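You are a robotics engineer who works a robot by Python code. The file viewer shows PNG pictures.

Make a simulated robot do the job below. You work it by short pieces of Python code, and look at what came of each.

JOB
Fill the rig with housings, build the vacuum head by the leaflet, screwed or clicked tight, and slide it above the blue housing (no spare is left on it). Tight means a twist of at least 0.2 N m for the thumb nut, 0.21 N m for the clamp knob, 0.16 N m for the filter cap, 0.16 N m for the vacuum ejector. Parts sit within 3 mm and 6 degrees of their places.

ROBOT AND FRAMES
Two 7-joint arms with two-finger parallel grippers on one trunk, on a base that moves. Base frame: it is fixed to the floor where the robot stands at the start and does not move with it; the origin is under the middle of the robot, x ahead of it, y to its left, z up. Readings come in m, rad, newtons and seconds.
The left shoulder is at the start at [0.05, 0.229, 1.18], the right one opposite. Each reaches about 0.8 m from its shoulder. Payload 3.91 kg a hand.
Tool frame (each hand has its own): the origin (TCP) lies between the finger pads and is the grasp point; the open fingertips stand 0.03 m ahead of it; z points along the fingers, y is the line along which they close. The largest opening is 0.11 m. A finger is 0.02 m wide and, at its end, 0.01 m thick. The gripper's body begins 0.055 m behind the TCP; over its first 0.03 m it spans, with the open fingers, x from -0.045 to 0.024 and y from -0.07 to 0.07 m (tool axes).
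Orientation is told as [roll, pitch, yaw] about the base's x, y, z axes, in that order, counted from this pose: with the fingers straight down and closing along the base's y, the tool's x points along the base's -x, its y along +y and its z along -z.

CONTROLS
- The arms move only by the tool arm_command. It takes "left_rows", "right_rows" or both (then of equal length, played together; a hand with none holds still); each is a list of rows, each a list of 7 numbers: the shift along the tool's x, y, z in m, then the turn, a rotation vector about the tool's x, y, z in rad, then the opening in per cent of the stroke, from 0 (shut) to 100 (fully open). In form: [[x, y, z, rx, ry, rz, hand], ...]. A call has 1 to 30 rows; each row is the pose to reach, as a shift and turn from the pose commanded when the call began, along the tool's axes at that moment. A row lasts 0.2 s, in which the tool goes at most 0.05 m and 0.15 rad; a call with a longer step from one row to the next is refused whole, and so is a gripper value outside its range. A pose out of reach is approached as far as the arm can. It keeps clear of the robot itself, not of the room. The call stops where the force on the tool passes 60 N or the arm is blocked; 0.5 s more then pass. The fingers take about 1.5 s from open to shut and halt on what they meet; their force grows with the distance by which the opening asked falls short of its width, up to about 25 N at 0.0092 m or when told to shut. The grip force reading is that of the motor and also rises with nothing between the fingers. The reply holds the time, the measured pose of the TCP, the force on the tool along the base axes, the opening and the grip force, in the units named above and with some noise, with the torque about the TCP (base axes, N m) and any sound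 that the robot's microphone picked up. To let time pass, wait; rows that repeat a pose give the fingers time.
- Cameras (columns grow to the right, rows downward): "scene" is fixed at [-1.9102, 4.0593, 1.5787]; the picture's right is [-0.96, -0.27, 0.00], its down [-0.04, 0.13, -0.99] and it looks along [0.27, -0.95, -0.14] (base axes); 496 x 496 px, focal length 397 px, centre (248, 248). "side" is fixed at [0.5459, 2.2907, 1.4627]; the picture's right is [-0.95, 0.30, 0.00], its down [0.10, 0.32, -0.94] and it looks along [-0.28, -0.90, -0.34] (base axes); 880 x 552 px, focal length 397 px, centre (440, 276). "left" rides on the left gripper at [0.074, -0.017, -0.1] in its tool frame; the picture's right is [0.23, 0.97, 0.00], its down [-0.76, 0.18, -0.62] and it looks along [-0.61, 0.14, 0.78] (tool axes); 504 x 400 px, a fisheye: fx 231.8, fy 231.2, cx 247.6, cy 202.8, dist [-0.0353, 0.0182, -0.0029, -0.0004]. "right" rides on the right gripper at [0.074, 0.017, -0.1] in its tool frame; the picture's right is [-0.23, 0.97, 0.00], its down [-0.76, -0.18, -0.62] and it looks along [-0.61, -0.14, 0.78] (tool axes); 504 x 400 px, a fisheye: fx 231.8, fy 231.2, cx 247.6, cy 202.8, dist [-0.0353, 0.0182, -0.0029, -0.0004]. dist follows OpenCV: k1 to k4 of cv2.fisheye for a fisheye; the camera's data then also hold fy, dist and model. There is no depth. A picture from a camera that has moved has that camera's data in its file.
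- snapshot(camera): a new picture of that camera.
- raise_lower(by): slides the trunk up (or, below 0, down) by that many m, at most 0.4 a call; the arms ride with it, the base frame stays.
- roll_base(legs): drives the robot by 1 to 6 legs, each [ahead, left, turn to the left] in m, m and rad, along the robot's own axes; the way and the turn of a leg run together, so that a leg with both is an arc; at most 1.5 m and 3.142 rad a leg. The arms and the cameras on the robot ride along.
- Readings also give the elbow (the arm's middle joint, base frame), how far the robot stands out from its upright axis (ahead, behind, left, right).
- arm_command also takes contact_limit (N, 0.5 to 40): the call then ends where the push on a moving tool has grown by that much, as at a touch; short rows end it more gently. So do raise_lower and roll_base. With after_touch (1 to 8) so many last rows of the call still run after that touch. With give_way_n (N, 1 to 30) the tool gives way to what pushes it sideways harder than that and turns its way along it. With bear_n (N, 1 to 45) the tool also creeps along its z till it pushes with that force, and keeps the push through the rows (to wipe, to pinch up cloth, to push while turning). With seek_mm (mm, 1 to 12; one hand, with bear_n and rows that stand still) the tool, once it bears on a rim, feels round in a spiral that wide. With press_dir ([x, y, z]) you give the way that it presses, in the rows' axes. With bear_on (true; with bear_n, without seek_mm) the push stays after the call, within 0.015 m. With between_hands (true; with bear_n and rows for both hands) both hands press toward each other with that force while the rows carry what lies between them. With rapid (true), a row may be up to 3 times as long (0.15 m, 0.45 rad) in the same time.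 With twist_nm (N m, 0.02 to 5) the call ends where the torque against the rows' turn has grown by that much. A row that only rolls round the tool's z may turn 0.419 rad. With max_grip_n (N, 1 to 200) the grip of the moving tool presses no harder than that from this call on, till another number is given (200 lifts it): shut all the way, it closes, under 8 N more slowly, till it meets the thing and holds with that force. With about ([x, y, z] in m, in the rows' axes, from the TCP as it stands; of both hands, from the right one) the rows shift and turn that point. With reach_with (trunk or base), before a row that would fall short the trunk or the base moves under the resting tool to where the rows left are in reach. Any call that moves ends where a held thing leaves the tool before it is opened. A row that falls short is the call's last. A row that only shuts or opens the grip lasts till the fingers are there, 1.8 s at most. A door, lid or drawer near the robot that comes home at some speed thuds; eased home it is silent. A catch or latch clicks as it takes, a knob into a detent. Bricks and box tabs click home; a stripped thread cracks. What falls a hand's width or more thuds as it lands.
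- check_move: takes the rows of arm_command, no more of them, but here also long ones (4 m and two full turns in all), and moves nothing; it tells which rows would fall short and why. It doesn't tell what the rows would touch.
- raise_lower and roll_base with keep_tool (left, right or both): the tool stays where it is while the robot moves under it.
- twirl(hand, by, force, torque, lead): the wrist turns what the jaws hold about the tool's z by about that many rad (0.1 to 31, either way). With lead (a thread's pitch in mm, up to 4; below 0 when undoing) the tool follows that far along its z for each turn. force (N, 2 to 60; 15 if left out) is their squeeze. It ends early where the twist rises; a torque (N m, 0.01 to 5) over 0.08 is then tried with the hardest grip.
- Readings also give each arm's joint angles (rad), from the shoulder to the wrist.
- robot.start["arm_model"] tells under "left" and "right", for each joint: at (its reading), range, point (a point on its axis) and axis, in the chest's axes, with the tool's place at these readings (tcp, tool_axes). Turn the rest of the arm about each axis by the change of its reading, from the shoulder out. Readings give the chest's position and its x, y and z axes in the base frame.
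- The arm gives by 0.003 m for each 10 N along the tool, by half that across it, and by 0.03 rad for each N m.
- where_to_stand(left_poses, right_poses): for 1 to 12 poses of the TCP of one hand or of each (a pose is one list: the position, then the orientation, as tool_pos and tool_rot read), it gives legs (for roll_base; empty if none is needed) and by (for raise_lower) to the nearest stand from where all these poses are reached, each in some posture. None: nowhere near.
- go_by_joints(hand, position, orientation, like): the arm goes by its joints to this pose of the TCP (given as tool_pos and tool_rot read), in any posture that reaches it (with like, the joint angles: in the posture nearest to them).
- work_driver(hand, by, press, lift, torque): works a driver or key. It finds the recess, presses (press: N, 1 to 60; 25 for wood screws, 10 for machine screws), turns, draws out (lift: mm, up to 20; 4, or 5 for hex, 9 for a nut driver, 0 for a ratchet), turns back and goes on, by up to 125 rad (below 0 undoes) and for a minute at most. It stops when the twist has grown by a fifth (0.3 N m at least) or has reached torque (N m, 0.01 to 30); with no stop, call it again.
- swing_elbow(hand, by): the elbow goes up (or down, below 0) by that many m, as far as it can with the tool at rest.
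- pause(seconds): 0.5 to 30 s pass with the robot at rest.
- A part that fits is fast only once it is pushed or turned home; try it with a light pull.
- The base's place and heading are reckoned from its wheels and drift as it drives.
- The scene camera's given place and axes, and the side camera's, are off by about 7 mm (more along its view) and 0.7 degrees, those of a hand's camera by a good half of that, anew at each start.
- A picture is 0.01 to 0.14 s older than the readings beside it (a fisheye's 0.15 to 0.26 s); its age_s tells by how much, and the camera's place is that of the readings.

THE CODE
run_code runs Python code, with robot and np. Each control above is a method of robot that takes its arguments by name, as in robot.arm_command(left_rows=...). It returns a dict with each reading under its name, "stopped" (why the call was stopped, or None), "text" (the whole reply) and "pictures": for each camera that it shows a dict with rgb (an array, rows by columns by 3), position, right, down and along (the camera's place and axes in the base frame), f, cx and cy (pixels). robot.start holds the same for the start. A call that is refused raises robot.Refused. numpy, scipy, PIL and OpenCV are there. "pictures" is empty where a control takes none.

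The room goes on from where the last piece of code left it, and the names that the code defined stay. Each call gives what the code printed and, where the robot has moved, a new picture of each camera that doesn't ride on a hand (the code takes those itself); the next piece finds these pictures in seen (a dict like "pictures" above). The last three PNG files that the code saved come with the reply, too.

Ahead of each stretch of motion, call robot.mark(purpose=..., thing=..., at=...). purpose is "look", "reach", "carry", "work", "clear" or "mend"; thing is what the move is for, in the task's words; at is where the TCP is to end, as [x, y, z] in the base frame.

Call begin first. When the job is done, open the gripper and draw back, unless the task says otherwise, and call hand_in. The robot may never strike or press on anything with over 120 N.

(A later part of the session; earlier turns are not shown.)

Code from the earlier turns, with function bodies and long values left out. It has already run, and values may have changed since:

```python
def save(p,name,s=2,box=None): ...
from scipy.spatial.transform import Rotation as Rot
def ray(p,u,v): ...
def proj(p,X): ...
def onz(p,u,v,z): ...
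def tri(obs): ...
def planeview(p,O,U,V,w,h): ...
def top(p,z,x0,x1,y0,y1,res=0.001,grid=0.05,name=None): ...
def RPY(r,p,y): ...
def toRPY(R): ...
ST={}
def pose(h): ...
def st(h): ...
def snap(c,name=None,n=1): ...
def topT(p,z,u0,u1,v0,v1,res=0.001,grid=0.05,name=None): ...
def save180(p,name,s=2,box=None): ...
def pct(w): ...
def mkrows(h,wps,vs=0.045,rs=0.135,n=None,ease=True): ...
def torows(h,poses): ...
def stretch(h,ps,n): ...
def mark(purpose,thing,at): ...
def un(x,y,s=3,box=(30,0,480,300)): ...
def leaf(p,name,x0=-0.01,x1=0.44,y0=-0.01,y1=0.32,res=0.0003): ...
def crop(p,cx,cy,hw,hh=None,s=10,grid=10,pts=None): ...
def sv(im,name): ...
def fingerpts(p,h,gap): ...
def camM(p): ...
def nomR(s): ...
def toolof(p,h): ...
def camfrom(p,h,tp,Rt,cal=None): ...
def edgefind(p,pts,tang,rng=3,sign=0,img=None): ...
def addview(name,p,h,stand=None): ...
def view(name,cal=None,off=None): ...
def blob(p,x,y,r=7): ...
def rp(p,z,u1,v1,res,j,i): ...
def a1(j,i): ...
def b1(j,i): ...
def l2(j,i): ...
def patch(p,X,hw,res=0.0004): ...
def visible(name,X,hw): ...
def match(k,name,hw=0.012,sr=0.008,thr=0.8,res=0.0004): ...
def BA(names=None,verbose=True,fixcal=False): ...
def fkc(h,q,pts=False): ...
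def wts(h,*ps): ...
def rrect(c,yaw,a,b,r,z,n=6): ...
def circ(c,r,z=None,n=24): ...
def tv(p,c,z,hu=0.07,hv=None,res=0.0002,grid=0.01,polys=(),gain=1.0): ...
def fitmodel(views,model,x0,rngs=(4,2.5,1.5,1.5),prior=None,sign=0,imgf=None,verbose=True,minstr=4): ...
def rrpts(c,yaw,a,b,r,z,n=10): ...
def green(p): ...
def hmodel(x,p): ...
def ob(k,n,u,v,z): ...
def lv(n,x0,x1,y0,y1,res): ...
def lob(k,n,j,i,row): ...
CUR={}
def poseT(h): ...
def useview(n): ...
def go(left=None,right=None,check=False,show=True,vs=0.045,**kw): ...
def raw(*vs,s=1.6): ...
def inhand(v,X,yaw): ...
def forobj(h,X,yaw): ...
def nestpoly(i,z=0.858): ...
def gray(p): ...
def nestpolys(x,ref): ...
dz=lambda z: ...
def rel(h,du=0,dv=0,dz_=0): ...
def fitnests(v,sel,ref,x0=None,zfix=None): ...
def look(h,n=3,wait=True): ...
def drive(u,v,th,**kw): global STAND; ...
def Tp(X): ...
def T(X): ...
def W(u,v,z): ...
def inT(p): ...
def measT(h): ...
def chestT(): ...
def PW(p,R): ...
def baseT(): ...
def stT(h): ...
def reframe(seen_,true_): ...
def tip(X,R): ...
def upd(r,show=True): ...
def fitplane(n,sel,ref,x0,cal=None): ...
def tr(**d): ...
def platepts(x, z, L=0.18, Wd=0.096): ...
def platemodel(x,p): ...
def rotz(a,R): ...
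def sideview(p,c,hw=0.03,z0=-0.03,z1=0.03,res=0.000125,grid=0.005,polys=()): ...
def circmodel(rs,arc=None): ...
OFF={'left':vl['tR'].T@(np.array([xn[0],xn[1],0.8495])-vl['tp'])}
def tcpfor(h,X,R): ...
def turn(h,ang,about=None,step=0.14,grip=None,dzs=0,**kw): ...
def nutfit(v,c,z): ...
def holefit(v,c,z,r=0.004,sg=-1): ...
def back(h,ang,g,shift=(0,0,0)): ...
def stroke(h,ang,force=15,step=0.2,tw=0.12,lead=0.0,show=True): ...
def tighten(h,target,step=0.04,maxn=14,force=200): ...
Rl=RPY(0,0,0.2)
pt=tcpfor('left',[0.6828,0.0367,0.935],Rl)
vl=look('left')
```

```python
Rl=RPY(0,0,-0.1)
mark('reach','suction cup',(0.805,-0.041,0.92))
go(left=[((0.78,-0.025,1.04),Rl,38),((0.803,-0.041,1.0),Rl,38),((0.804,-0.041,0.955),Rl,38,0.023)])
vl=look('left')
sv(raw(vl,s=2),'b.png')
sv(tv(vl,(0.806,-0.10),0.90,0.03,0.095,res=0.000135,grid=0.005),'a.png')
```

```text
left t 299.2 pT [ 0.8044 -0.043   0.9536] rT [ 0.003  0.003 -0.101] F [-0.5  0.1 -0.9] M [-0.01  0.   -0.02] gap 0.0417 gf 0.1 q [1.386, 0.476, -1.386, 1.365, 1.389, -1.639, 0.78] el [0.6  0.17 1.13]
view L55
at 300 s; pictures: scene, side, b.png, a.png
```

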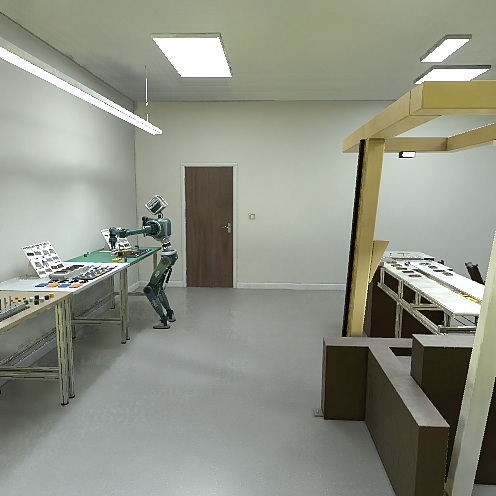

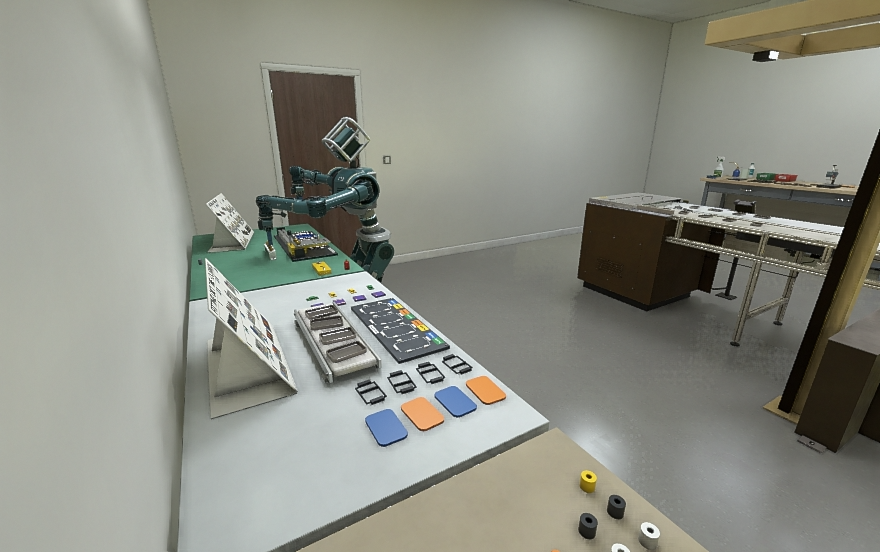

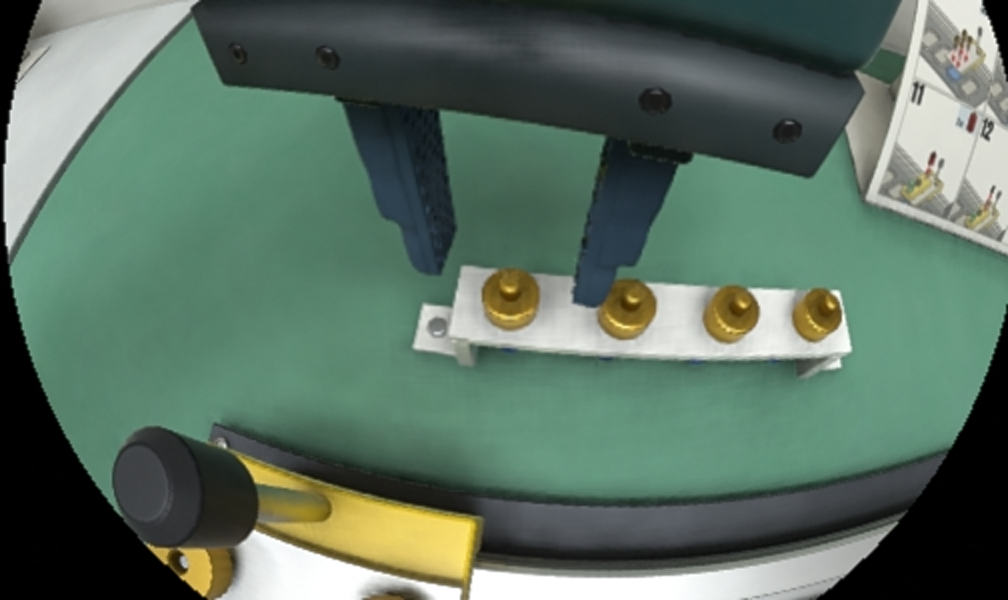

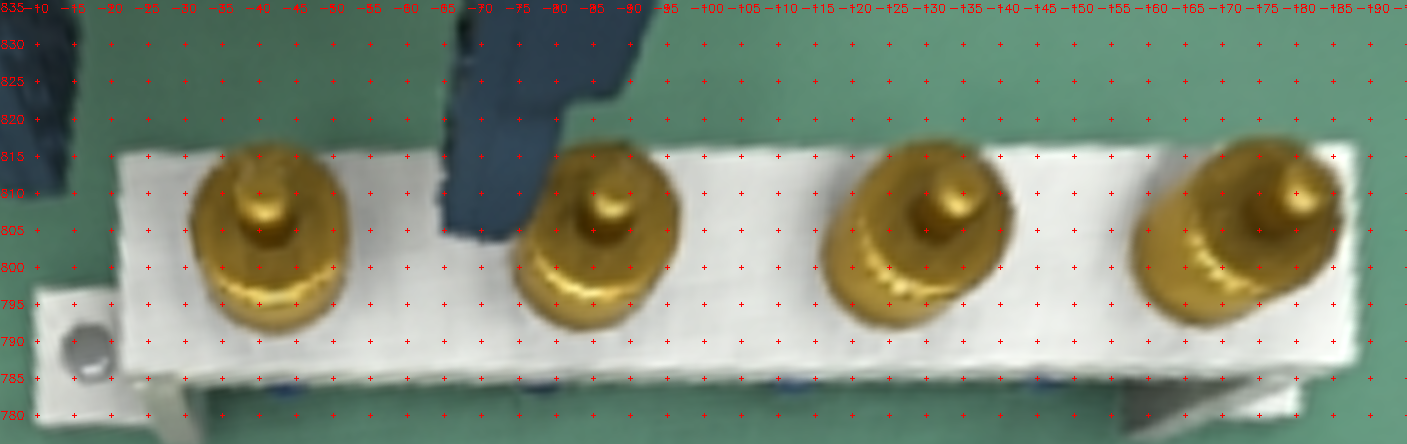

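```python
def cupmodel(x,p):
    d=np.array(x[:2])-p['position'][:2]; a0=np.arctan2(d[1],d[0])
    t=a0+np.linspace(-1.2,1.2,20); t2=a0+np.pi+np.linspace(-1.0,1.0,16)
    return np.vstack([np.c_[x[0]+x[3]*np.cos(t),x[1]+x[3]*np.sin(t),0*t+x[2]-0.0007],np.c_[x[0]+x[3]*np.cos(t2),x[1]+x[3]*np.sin(t2),0*t2+x[2]-0.012]]),np.vstack([np.c_[-np.sin(t),np.cos(t),0*t],np.c_[-np.sin(t2),np.cos(t2),0*t2]])
def yellow(p):
    a=p['rgb'].astype(float); return 200*(a[...,0]-a[...,2])/(a.sum(2)/3+20)
def cupfit(v,c,z=0.8995): return fitmodel([v],cupmodel,[c[0],c[1],z,0.0105],prior=[1,1,1e-5,.0003],imgf=yellow,rngs=(4,2,1.5),sign=1)
def cuppolys(c,zt): return [circ(c,0.0105,zt),circ(c,0.0105,zt-.012),circ(c,0.004,zt+.008),circ(c,0.0065,zt-.05)]
def pickcup(h,c,R):
    pg=np.array([c[0],c[1],0.921])+R@np.array([0.0005,0,0])
    go(**{h:[(pg+dz(.02),R,31,0.015),(pg,R,30,0.01)]},show=False)
    go(**{h:[(None,None,0)]},max_grip_n=20)
    v=look(h,wait=False); x=cupfit(v,c)
    OFF[h]=v['tR'].T@(np.array([x[0],x[1],0.8495])-v['tp']); print('OFF',OFF[h])
    go(**{h:[(rel(h,0,0,.05),None,0,0.0125)]},contact_limit=None) if False else go(**{h:[(rel(h,0,0,.05),None,0,0.0125)]})
    return tv(v,x,0.8995,0.03,res=0.00012,grid=0.005,polys=cuppolys(x,0.8995))
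xc=cupfit(vl,(0.8062,-0.0413))
sv(pickcup('left',xc,Rl),'c.png')
HOLE={'BL':np.array([0.599,0.0205,0.919]),'BR':np.array([0.599,-0.0115,0.919]),'FL':np.array([0.539,0.0201,0.919]),'FR':np.array([0.539,-0.0119,0.919])}
pl=tcpfor('left',HOLE['BL']+dz(0.012),Rl)
mark('carry','suction cup',pl-dz(0.05))
go(left=[((0.77,-0.06,1.035),None,0),((0.66,-0.05,1.045),None,0),(pl+[0.005,0,0.04],Rl,0),(pl,Rl,0,0.014)],check=True)
```

```text
fit [ 0.8072 -0.0409  0.8995  0.0071] med res 0.16 30
left t 301.8 pT [ 0.8059 -0.0414  0.9199] rT [-0.001  0.003 -0.098] F [-1.2 -0.3  0.1] M [-0.02 -0.01  0.  ] gap 0.0206 gf 18.4 q [1.342, 0.473, -1.422, 1.335, 1.367, -1.567, 0.761] el [0.6  0.17 1.11]
view L56
fit [ 0.8106 -0.0411  0.8995  0.0106] med res 0.10 17
OFF [-0.0048  0.0014  0.0705]
left t 303.0 pT [ 0.8052 -0.0424  0.9712] rT [-0.001  0.003 -0.098] F [-0.3 -0.  -0.1] M [ 0.03 -0.01 -0.02] gap 0.0206 gf 18.3 q [1.414, 0.48, -1.375, 1.365, 1.412, -1.665, 0.778] el [0.6  0.17 1.14]
11 rows: every row is in reach
at 303 s; pictures: scene, side, c.png
```

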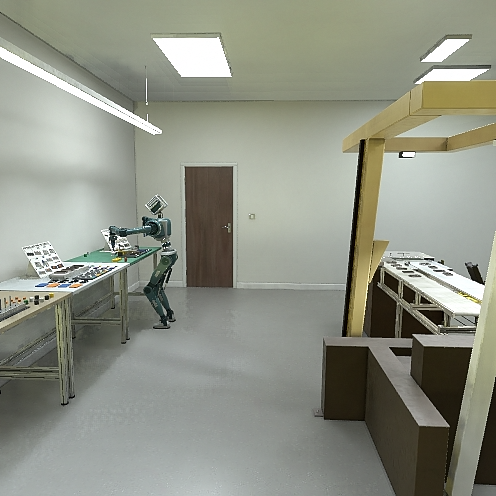

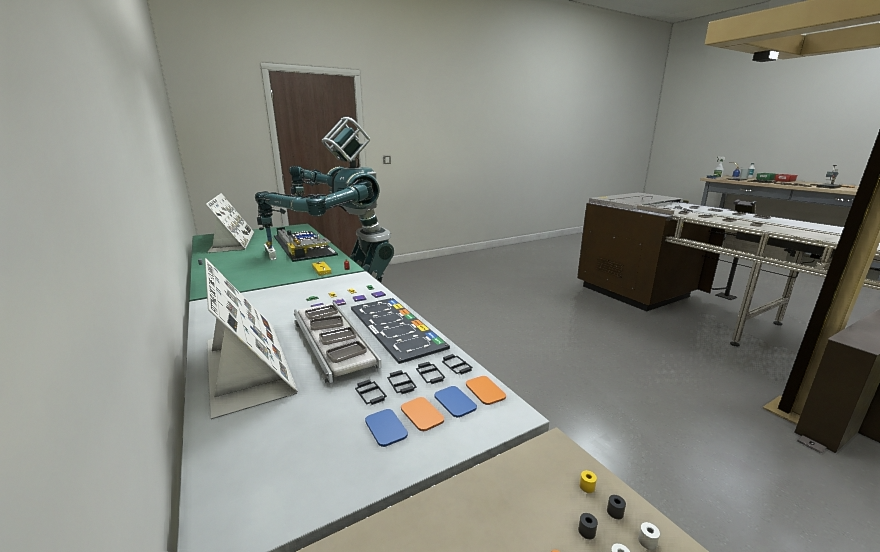

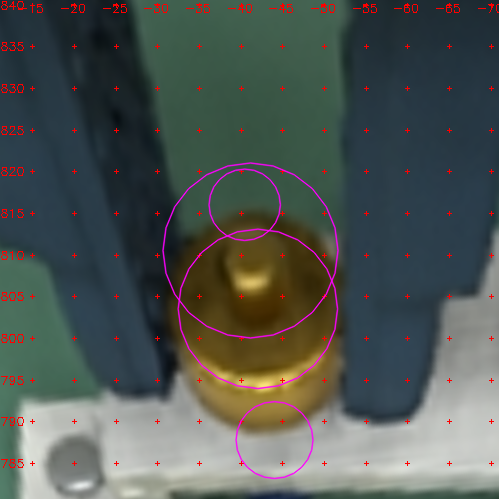

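```python
def cupfit(v,c,z=0.8995): return fitmodel([v],cupmodel,[c[0],c[1],z,0.0105],prior=[1,1,1e-5,.0001],imgf=yellow,rngs=(4,2,1.5),sign=-1)
print(cupfit(view('L55'),(0.8062,-0.0413)))
v=view('L56'); x=cupfit(v,(0.805,-0.0415))
OFF['left']=v['tR'].T@(np.array([x[0],x[1],0.8495])-v['tp']); print('OFF',OFF['left'])
im0=tv(v,x,0.8995,0.03,res=0.00012,grid=0.005,polys=cuppolys(x,0.8995))
pl=tcpfor('left',HOLE['BL']+dz(0.014),Rl)
go(left=[((0.77,-0.065,1.04),None,0),((0.66,-0.055,1.05),None,0),(pl+[0.005,0,0.045],Rl,0),(pl,Rl,0,0.015)])
vl=look('left')
sv(raw(vl,s=2),'b.png')
def heldcup(v,h):
    b=v['tp']+v['tR']@OFF[h]; return b,cuppolys(b,b[2]+0.05)
b,pp=heldcup(vl,'left'); print(b)
sv(tv(vl,(0.585,0.005),0.919,0.06,0.06,res=0.00012,grid=0.005,polys=pp),'a.png'); sv(im0,'c.png')
```

```text
fit [ 0.8066 -0.0413  0.8995  0.0104] med res 0.15 40
[ 0.8066 -0.0413  0.8995  0.0104]
fit [ 0.8049 -0.0417  0.8995  0.0104] med res 0.16 40
OFF [0.0008 0.0003 0.0705]
left t 305.9 pT [0.5978 0.0206 1.0047] rT [-0.001 -0.004 -0.098] F [ 0.  -0.3 -0.5] M [-0.03  0.03  0.01] gap 0.0206 gf 18.5 q [1.421, 1.014, -1.351, 2.311, 1.571, -1.688, 1.201] el [0.5  0.3  1.16]
view L57
[0.5979 0.0241 0.9346]
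at 306 s; pictures: scene, side, b.png, a.png, c.png
```

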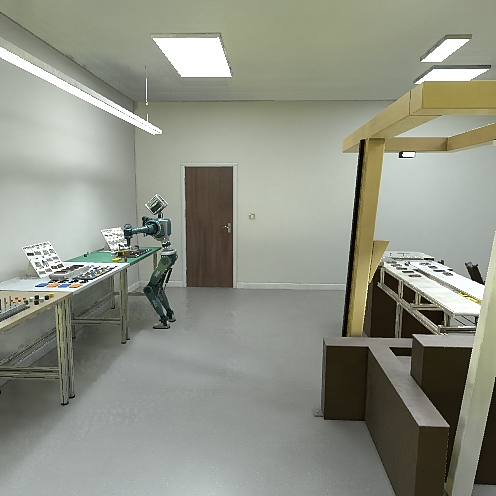

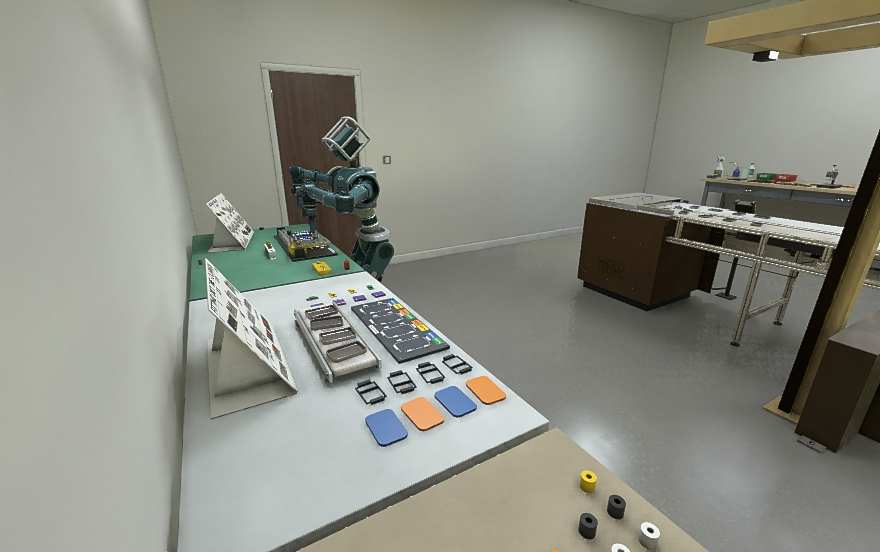

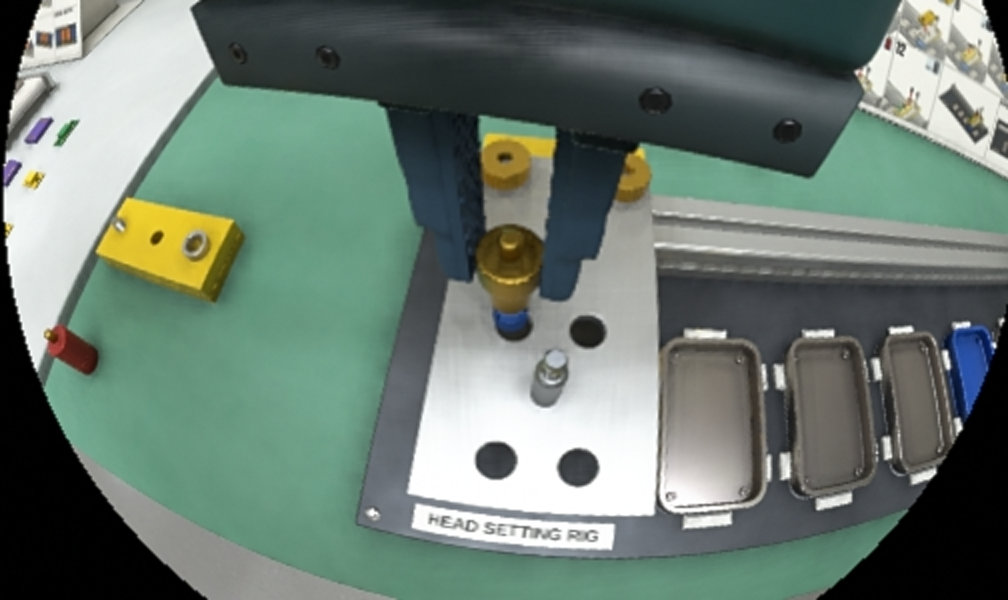

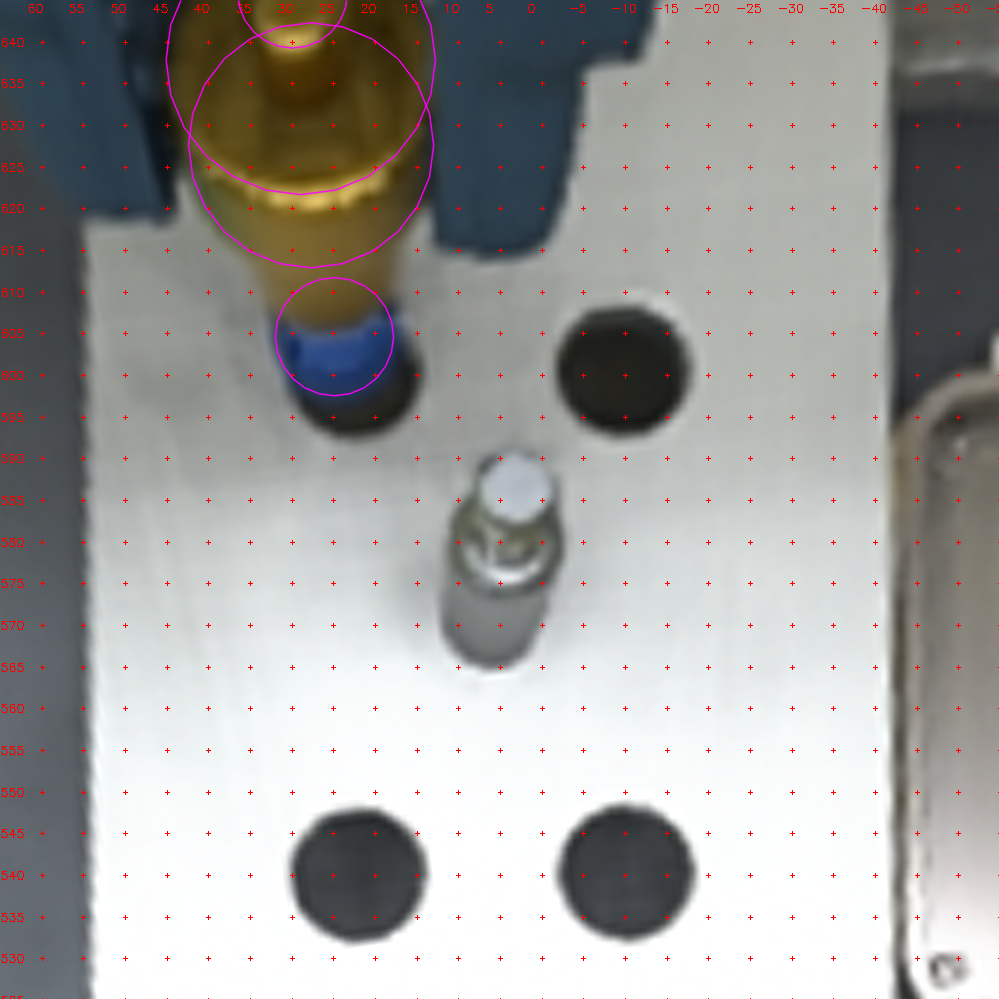

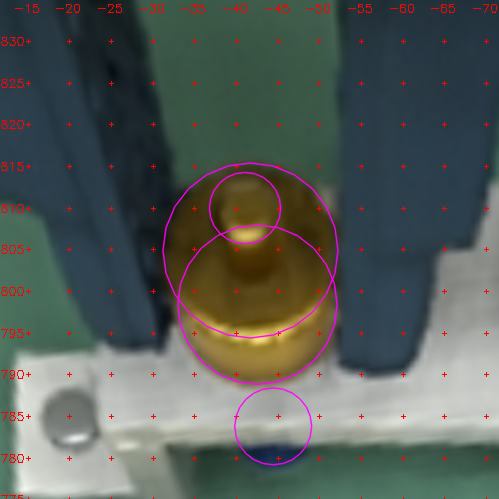

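```python
HP={'BL':(.03,.016),'BR':(.03,-.016),'FL':(-.03,.016),'FR':(-.03,-.016)}
def holesfit(v,keys,x0=(0.570,0.005,0.006),z=0.9193,arcs={}):
    def model(x,p):
        Rz=Rot.from_euler('z',x[2]).as_matrix();Ps=[];Ts=[]
        for k in keys:
            c=np.array([x[0],x[1],x[3]])+Rz@[*HP[k],0]; t=np.linspace(0,2*np.pi,24,endpoint=False)
            if k in arcs: d=p['position']-c; t=np.arctan2(d[1],d[0])+np.linspace(-arcs[k],arcs[k],12)
            Ps.append(c+0.008*np.c_[np.cos(t),np.sin(t),0*t]);Ts.append(np.c_[-np.sin(t),np.cos(t),0*t])
        return np.vstack(Ps),np.vstack(Ts)
    x=fitmodel([v],model,[*x0,z],prior=[1,1,.005,.0005],imgf=gray,rngs=(5,3,1.5),sign=1,minstr=10)
    Rz=Rot.from_euler('z',x[2]).as_matrix()
    return {k:np.array([x[0],x[1],x[3]])+Rz@[*HP[k],0] for k in HP}
H=holesfit(vl,['BR','FL','FR']); print(H)
def insertcup(h,c,R):
    pt=tcpfor(h,[c[0],c[1],0.9193+0.005],R)
    go(**{h:[(pt,R,0,0.005)]},show=False)
    go(**{h:[(pt-dz(0.047),R,0,0.005)]},contact_limit=5); print('seat at',pt[2]-0.043)
insertcup('left',H['BL']+[-0.0003,0,0],Rl)
vl=look('left',wait=False); sv(raw(vl,s=2),'b.png')
```

```text
fit [0.5701 0.0062 0.0075 0.9198] med res 0.09 76
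{'BL': array([0.6   , 0.0224, 0.9198]), 'BR': array([ 0.6002, -0.0096,  0.9198]), 'FL': array([0.54  , 0.022 , 0.9198]), 'FR': array([ 0.5402, -0.01  ,  0.9198])}
STOPPED: stopped in row 10 (left hand): the force on the tool changed by as much as was asked; the commanded pose now lies on the row's line, as far along as the tool got
left t 309.8 pT [0.601  0.0194 0.9519] rT [-0.001 -0.004 -0.098] F [-0.2 -0.4 -0.1] M [ 0.06 -0.02  0.01] gap 0.0206 gf 18.2 q [1.304, 1.005, -1.424, 2.29, 1.407, -1.602, 1.185] el [0.5  0.3  1.14]
seat at 0.9517915822010091
view L58
at 310 s; pictures: scene, side, b.png
```

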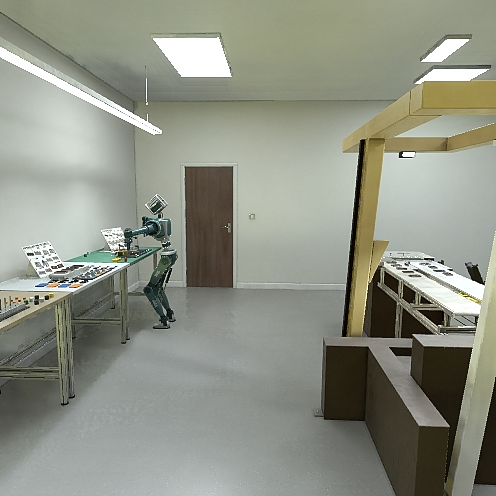

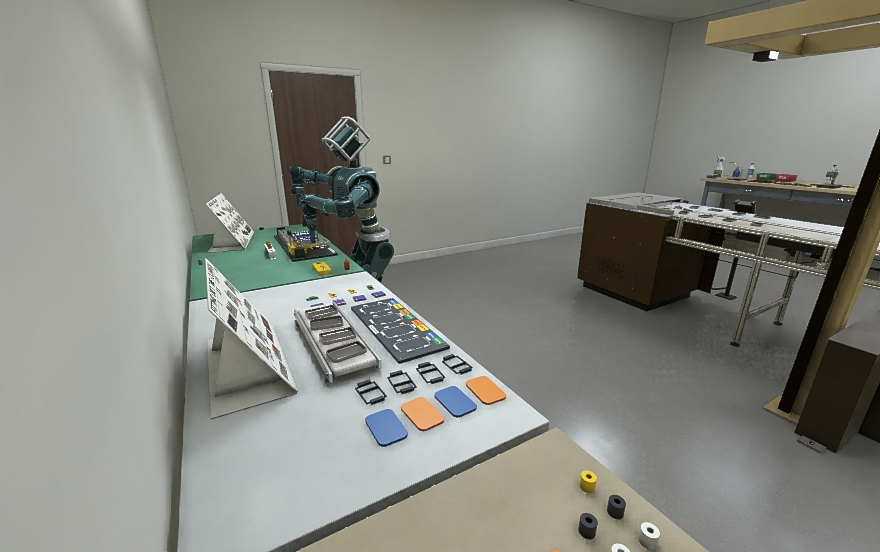

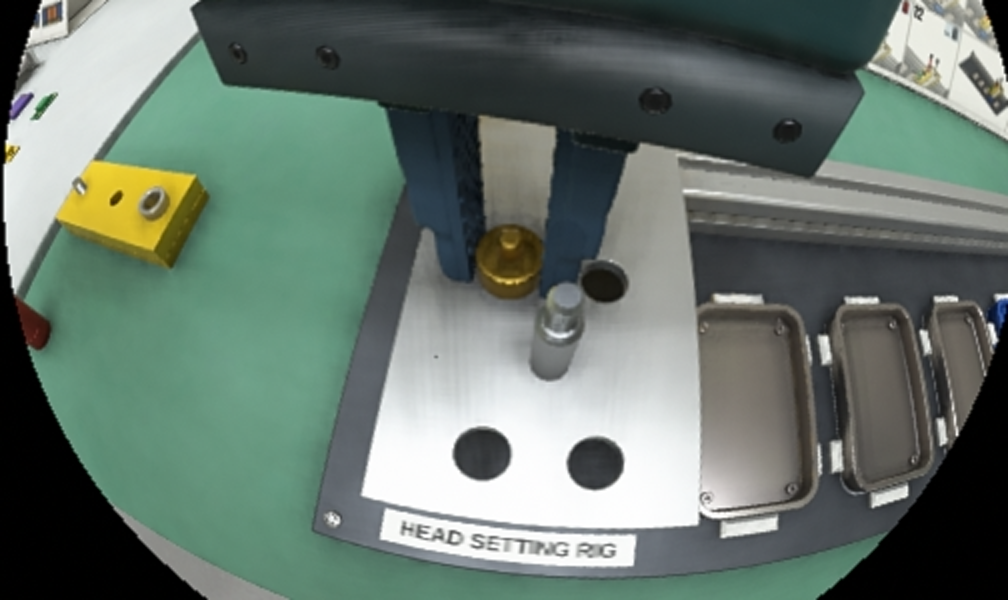

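```python
def releasecup(h):
    p=poseT(h)[0]; mark('clear','suction cup',p+dz(0.06))
    go(**{h:[(None,None,26)]},show=False)
    go(**{h:[(p+dz(0.025),None,26,0.0125),(p+dz(0.06),None,26)]},show=False)
def pickcup(h,c,R):
    pg=np.array([c[0],c[1],0.921])-R@np.array([0.0,0,0])
    go(**{h:[(pg+dz(.02),R,31,0.015),(pg,R,30,0.01)]},show=False)
    go(**{h:[(None,None,0)]},max_grip_n=20)
    v=look(h,wait=False); x=cupfit(v,v['tp'])
    OFF[h]=v['tR'].T@(np.array([x[0],x[1],0.8495])-v['tp']); print('OFF',OFF[h])
    return tv(v,x,0.8995,0.03,res=0.00012,grid=0.005,polys=cuppolys(x,0.8995))
releasecup('left')
Rl=RPY(0,0,-0.7)
mark('reach','suction cup',(0.806,-0.086,0.92))
go(left=[((0.66,-0.06,1.03),RPY(0,0,-0.4),36),((0.78,-0.088,1.0),Rl,38),((0.805,-0.087,0.975),Rl,38),((0.805,-0.087,0.955),Rl,38,0.01)])
vl=look('left'); xc=cupfit(vl,(0.8065,-0.0865))
sv(tv(vl,xc,0.8995,0.03,res=0.00012,grid=0.005,polys=cuppolys(xc,0.8995)),'c.png')
```

```text
left t 313.9 pT [ 0.8046 -0.0866  0.9539] rT [-0.001  0.006 -0.701] F [0.2 0.6 0.2] M [-0.02 -0.04  0.04] gap 0.0418 gf 0.1 q [1.421, 0.37, -1.449, 1.304, 1.419, -1.604, 0.234] el [0.61 0.14 1.14]
view L59
fit [ 0.806  -0.0874  0.8995  0.0104] med res 0.09 40
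at 314 s; pictures: scene, side, c.png
```

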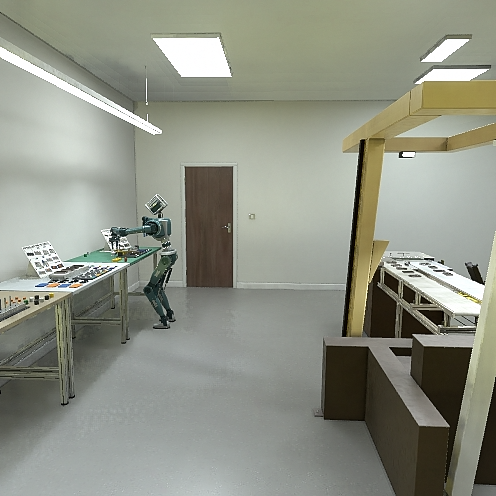

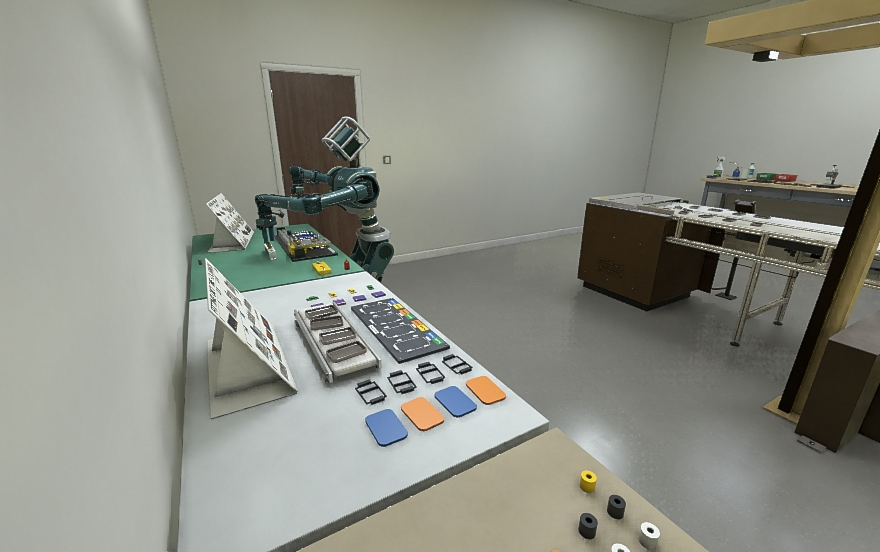

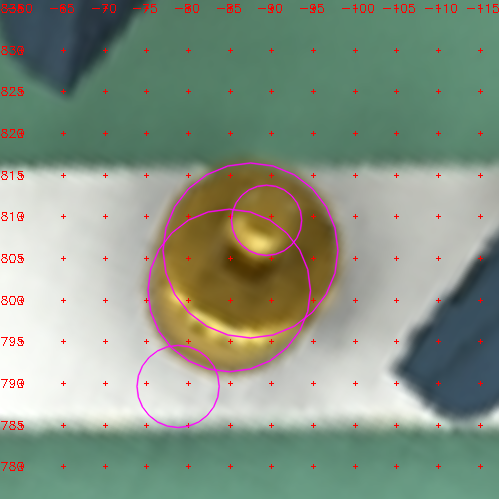

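```python
sv(pickcup('left',xc,Rl),'c.png')
Rl=RPY(0,0,-1.05); HOLE=H; pl=tcpfor('left',[*H['BR'][:2],0.933],Rl)
mark('carry','suction cup',pl-dz(0.05))
go(left=[(rel('left',0,0,.05),None,0,0.017),((0.77,-0.09,1.03),None,0),((0.66,-0.06,1.045),Rl,0),(pl+[0.003,-0.003,0.035],Rl,0),(pl,Rl,0,0.013)])
vl=look('left')
b,pp=heldcup(vl,'left'); print(b)
H=holesfit(vl,['BR','FL','FR'],arcs={'BR':0.9}); print(H['BR'])
sv(tv(vl,(0.585,0.0),0.919,0.06,0.06,res=0.00012,grid=0.005,polys=pp+[circ(c,0.008) for c in H.values()]),'a.png')
```

```text
left t 316.3 pT [ 0.8064 -0.0896  0.9207] rT [ 0.   0.  -0.7] F [-0.5 -0.2  3.5] M [ 0.01  0.02 -0.01] gap 0.0204 gf 18.2 q [1.365, 0.353, -1.466, 1.269, 1.377, -1.545, 0.223] el [0.61 0.14 1.12]
view L60
fit [ 0.8048 -0.088   0.8995  0.0104] med res 0.08 40
OFF [0.0013 0.0003 0.0704]
left t 319.4 pT [ 0.6018 -0.0094  1.002 ] rT [-0.003 -0.004 -1.053] F [ 0.5  0.6 -0.2] M [ 0.03 -0.03  0.01] gap 0.0204 gf 18.5 q [1.395, 0.892, -1.333, 2.276, 1.553, -1.714, 0.328] el [0.52 0.28 1.15]
view L61
[ 0.6008 -0.0089  0.9317]
fit [0.5691 0.0025 0.0063 0.9194] med res 0.08 64
[ 0.5992 -0.0133  0.9194]
at 320 s; pictures: scene, side, c.png, a.png
```

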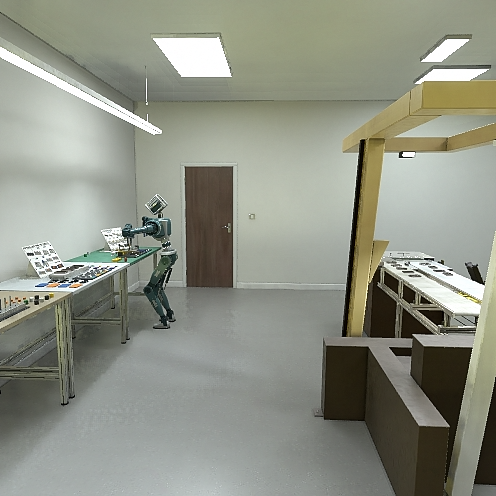

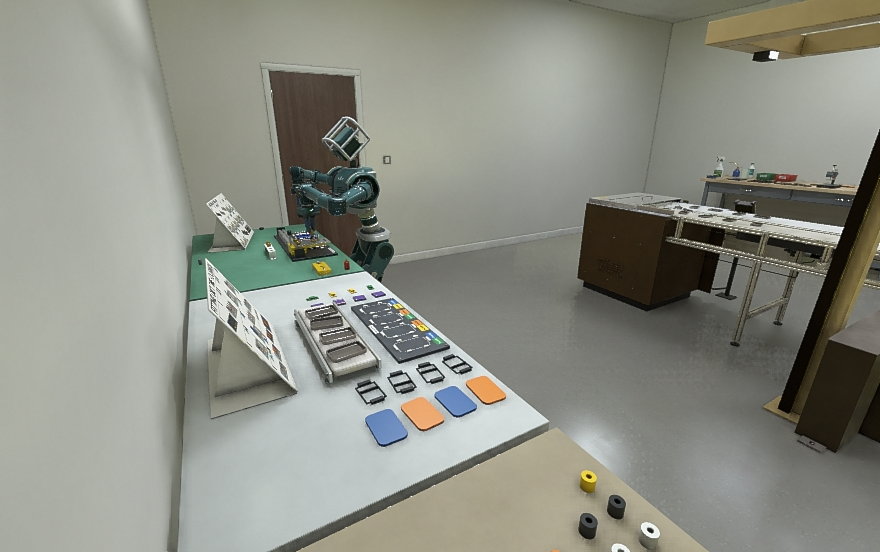

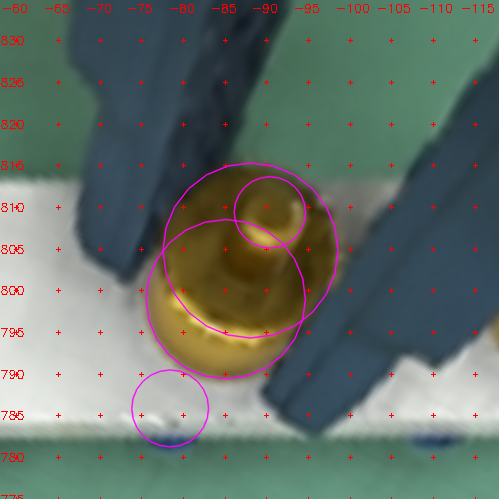

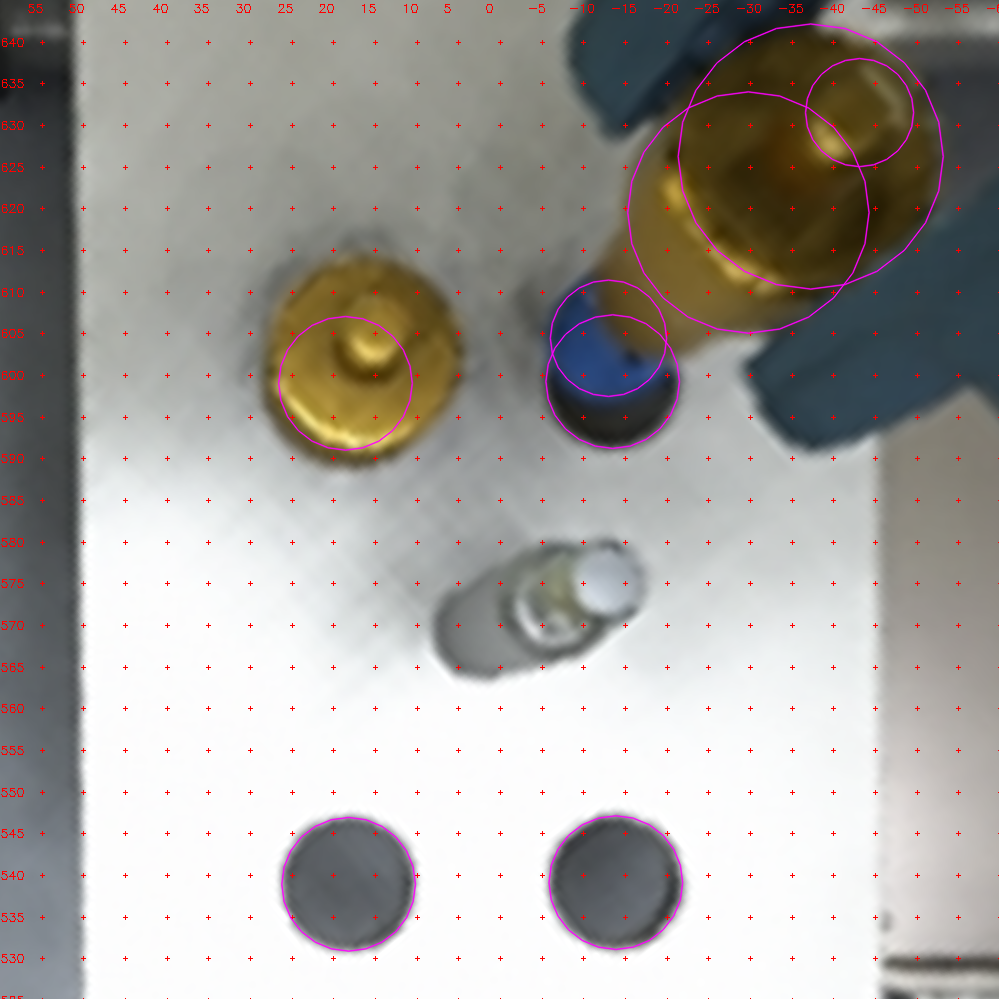

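```python
insertcup('left',H['BR'],Rl)
assert ST['left_tool_pos'][2]<0.955
releasecup('left')
Rr=RPY(0,0,0.0); Rl=RPY(0,0,-1.571)
mark('reach','suction cup',(0.807,-0.176,0.92))
CUR.pop('right',None)
go(left=[((0.60,0.06,1.03),RPY(0,0,-1.2),45),((0.63,0.27,1.0),Rl,80),((0.631,0.298,0.955),Rl,80,0.02)],right=[((0.78,-0.20,1.02),Rr,40),((0.806,-0.176,0.98),Rr,38),((0.806,-0.176,0.955),Rr,38,0.012)])
vr=look('right'); vl=look('left',wait=False)
xc=cupfit(vr,(0.8065,-0.176))
sv(tv(vr,xc,0.8995,0.03,res=0.00012,grid=0.005,polys=cuppolys(xc,0.8995)),'c.png')
sv(tv(vl,(0.631,0.298),0.872,0.05,0.09,res=0.00014,grid=0.01),'a.png'); sv(raw(vl,vr),'b.png')
```

```text
STOPPED: stopped in row 10 (left hand): the force on the tool changed by as much as was asked; the commanded pose now lies on the row's line, as far along as the tool got
left t 323.2 pT [ 0.6001 -0.0131  0.9523] rT [-0.003 -0.004 -1.053] F [1.  0.3 0.7] M [ 0.04 -0.02 -0.02] gap 0.0204 gf 18.5 q [1.307, 0.885, -1.431, 2.271, 1.403, -1.623, 0.328] el [0.52 0.28 1.13]
seat at 0.9516526034656041
left t 328.3 pT [0.6299 0.298  0.9568] rT [ 0.003  0.006 -1.57 ] F [-0.9 -1.  -0.2] M [ 0.02  0.01 -0.01] gap 0.0875 gf 0.0 q [1.187, 1.581, -1.299, 1.855, 1.538, -1.459, -1.281] el [0.33 0.36 1.18]
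right t 328.3 pT [ 0.8057 -0.1763  0.9567] rT [-0.003  0.     0.002] F [ 0.6 -0.2 -0.1] M [-0.05  0.03  0.01] gap 0.0414 gf 0.1 q [1.447, 0.072, -1.475, 1.058, -1.723, 1.588, -2.176] el [ 0.62 -0.41  1.15]
view R62
view L63
fit [ 0.8049 -0.1782  0.8995  0.0102] med res 0.08 40
at 329 s; pictures: scene, side, c.png, a.png, b.png
```

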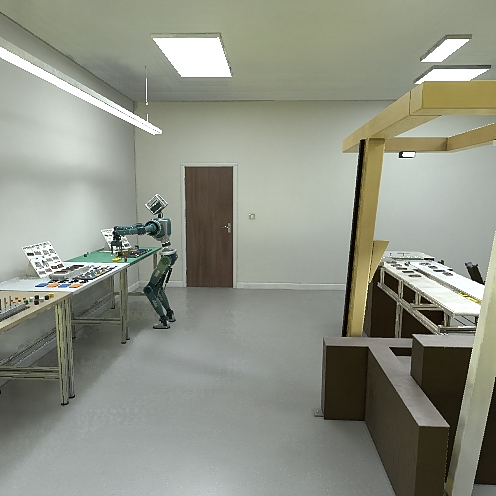

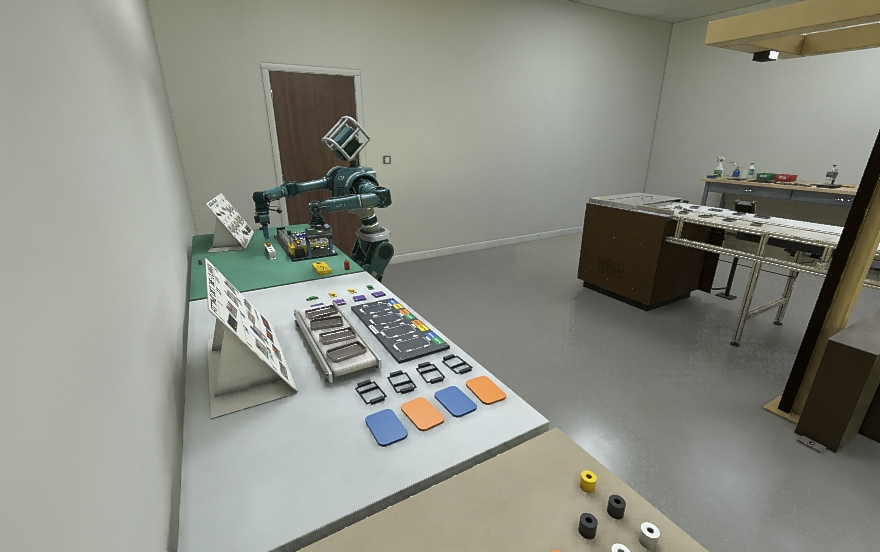

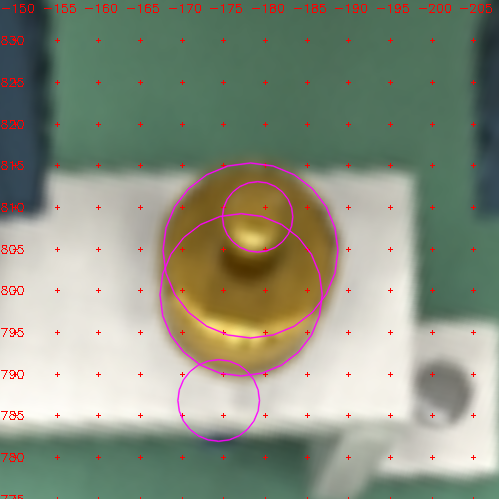

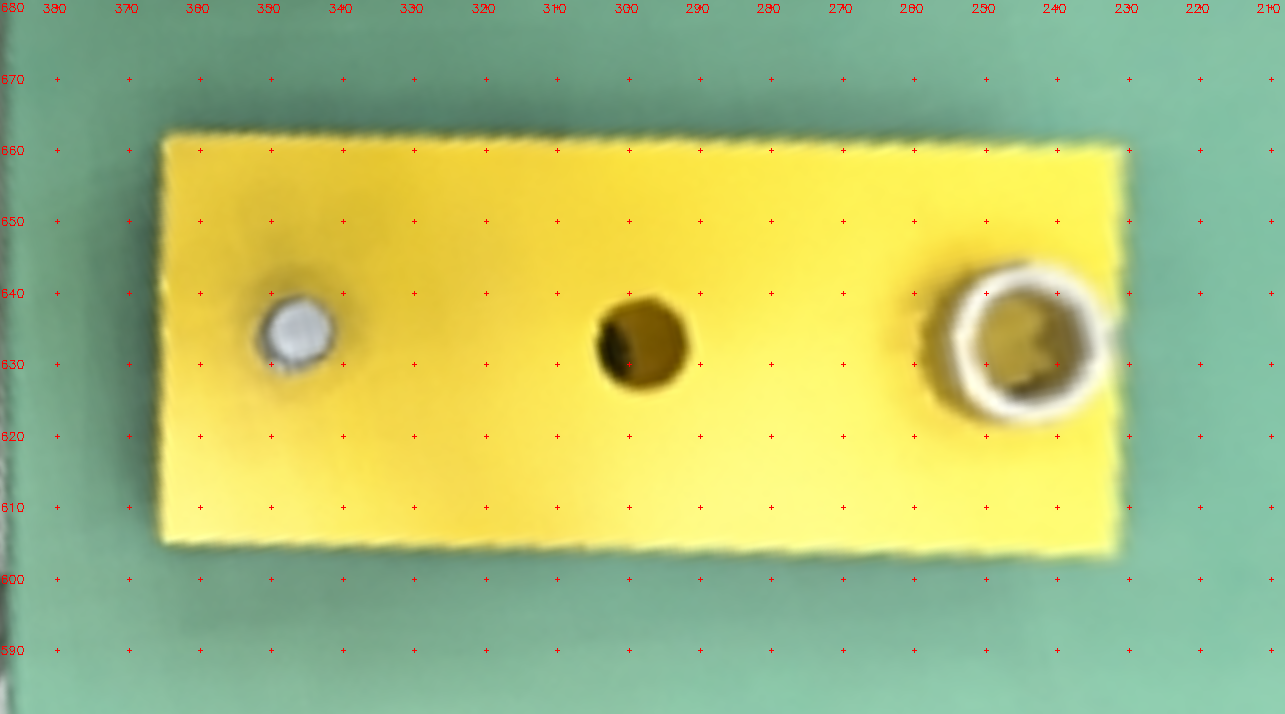

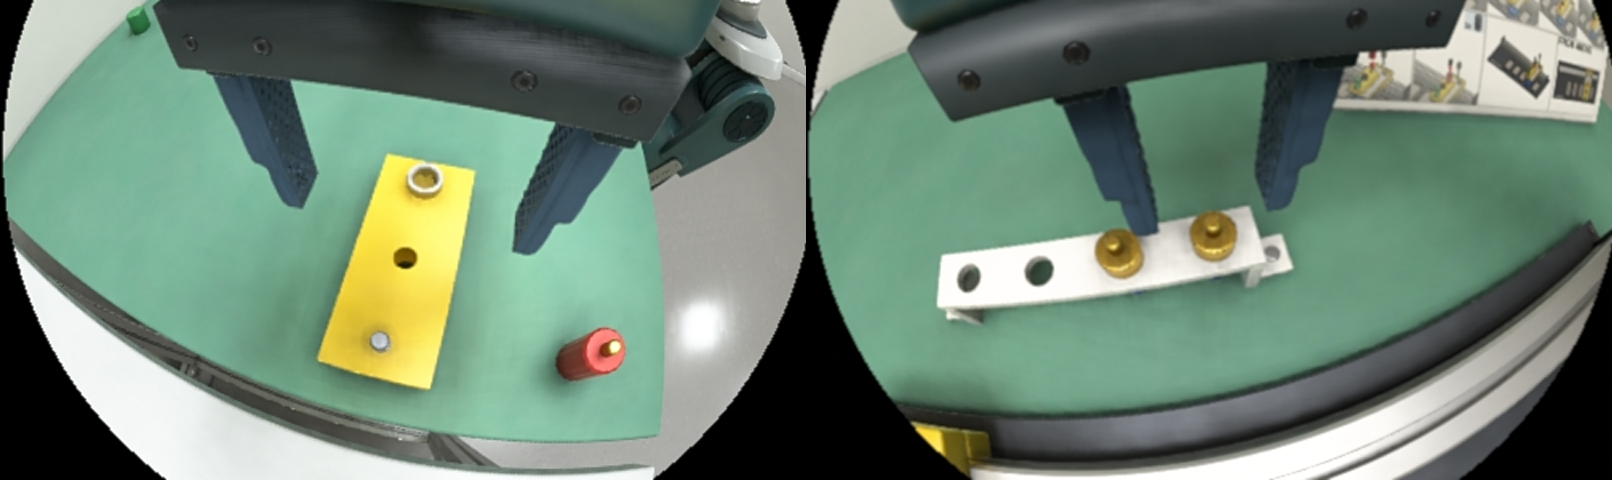

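```python
useview('R62')
sv(pickcup('right',xc,Rr),'c.png')
Rr=RPY(0,0,-1.1); pr=tcpfor('right',[0.5395,0.0205,0.933],Rr)
w=[(rel('right',0,0,.05),None,0,0.017),((0.76,-0.17,1.03),RPY(0,0,-0.2),0),((0.58,-0.06,1.06),Rr,0),(pr+[0,0,0.052],Rr,0),(pr,Rr,0,0.015)]
go(right=w,check=True)
mark('carry','suction cup',pr-dz(0.05))
go(right=w)
vr=look('right')
b,pp=heldcup(vr,'right'); print(b)
H=holesfit(vr,['FL','FR'],arcs={'FL':0.9}); print(H['FL'])
sv(tv(vr,(0.56,0.0),0.919,0.06,0.06,res=0.00012,grid=0.005,polys=pp+[circ(c,0.008) for c in H.values()]),'a.png'); sv(raw(vr,s=2),'b.png')
```

```text
right t 331.1 pT [ 0.8043 -0.1778  0.921 ] rT [ 0.006 -0.009  0.003] F [-0.1 -0.3 -0.5] M [ 0.   -0.04 -0.01] gap 0.0205 gf 18.8 q [1.391, 0.082, -1.504, 1.063, -1.756, 1.518, -2.178] el [ 0.62 -0.41  1.13]
view R64
fit [ 0.8053 -0.1796  0.8995  0.0105] med res 0.13 40
OFF [-0.0012 -0.0009  0.0718]
19 rows: every row is in reach
right t 335.3 pT [0.543  0.0233 1.0031] rT [-0.005 -0.002 -1.102] F [-1.  -0.7 -0.3] M [ 0.01 -0.01 -0.01] gap 0.0205 gf 19.1 q [1.634, -0.384, -1.566, 1.426, -1.506, 1.562, -0.241] el [ 0.59 -0.27  1.19]
view R65
[0.5429 0.0199 0.931 ]
fit [0.5699 0.0022 0.0131 0.9183] med res 0.21 24
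[0.5397 0.0178 0.9183]
at 336 s; pictures: scene, side, c.png, a.png, b.png
```

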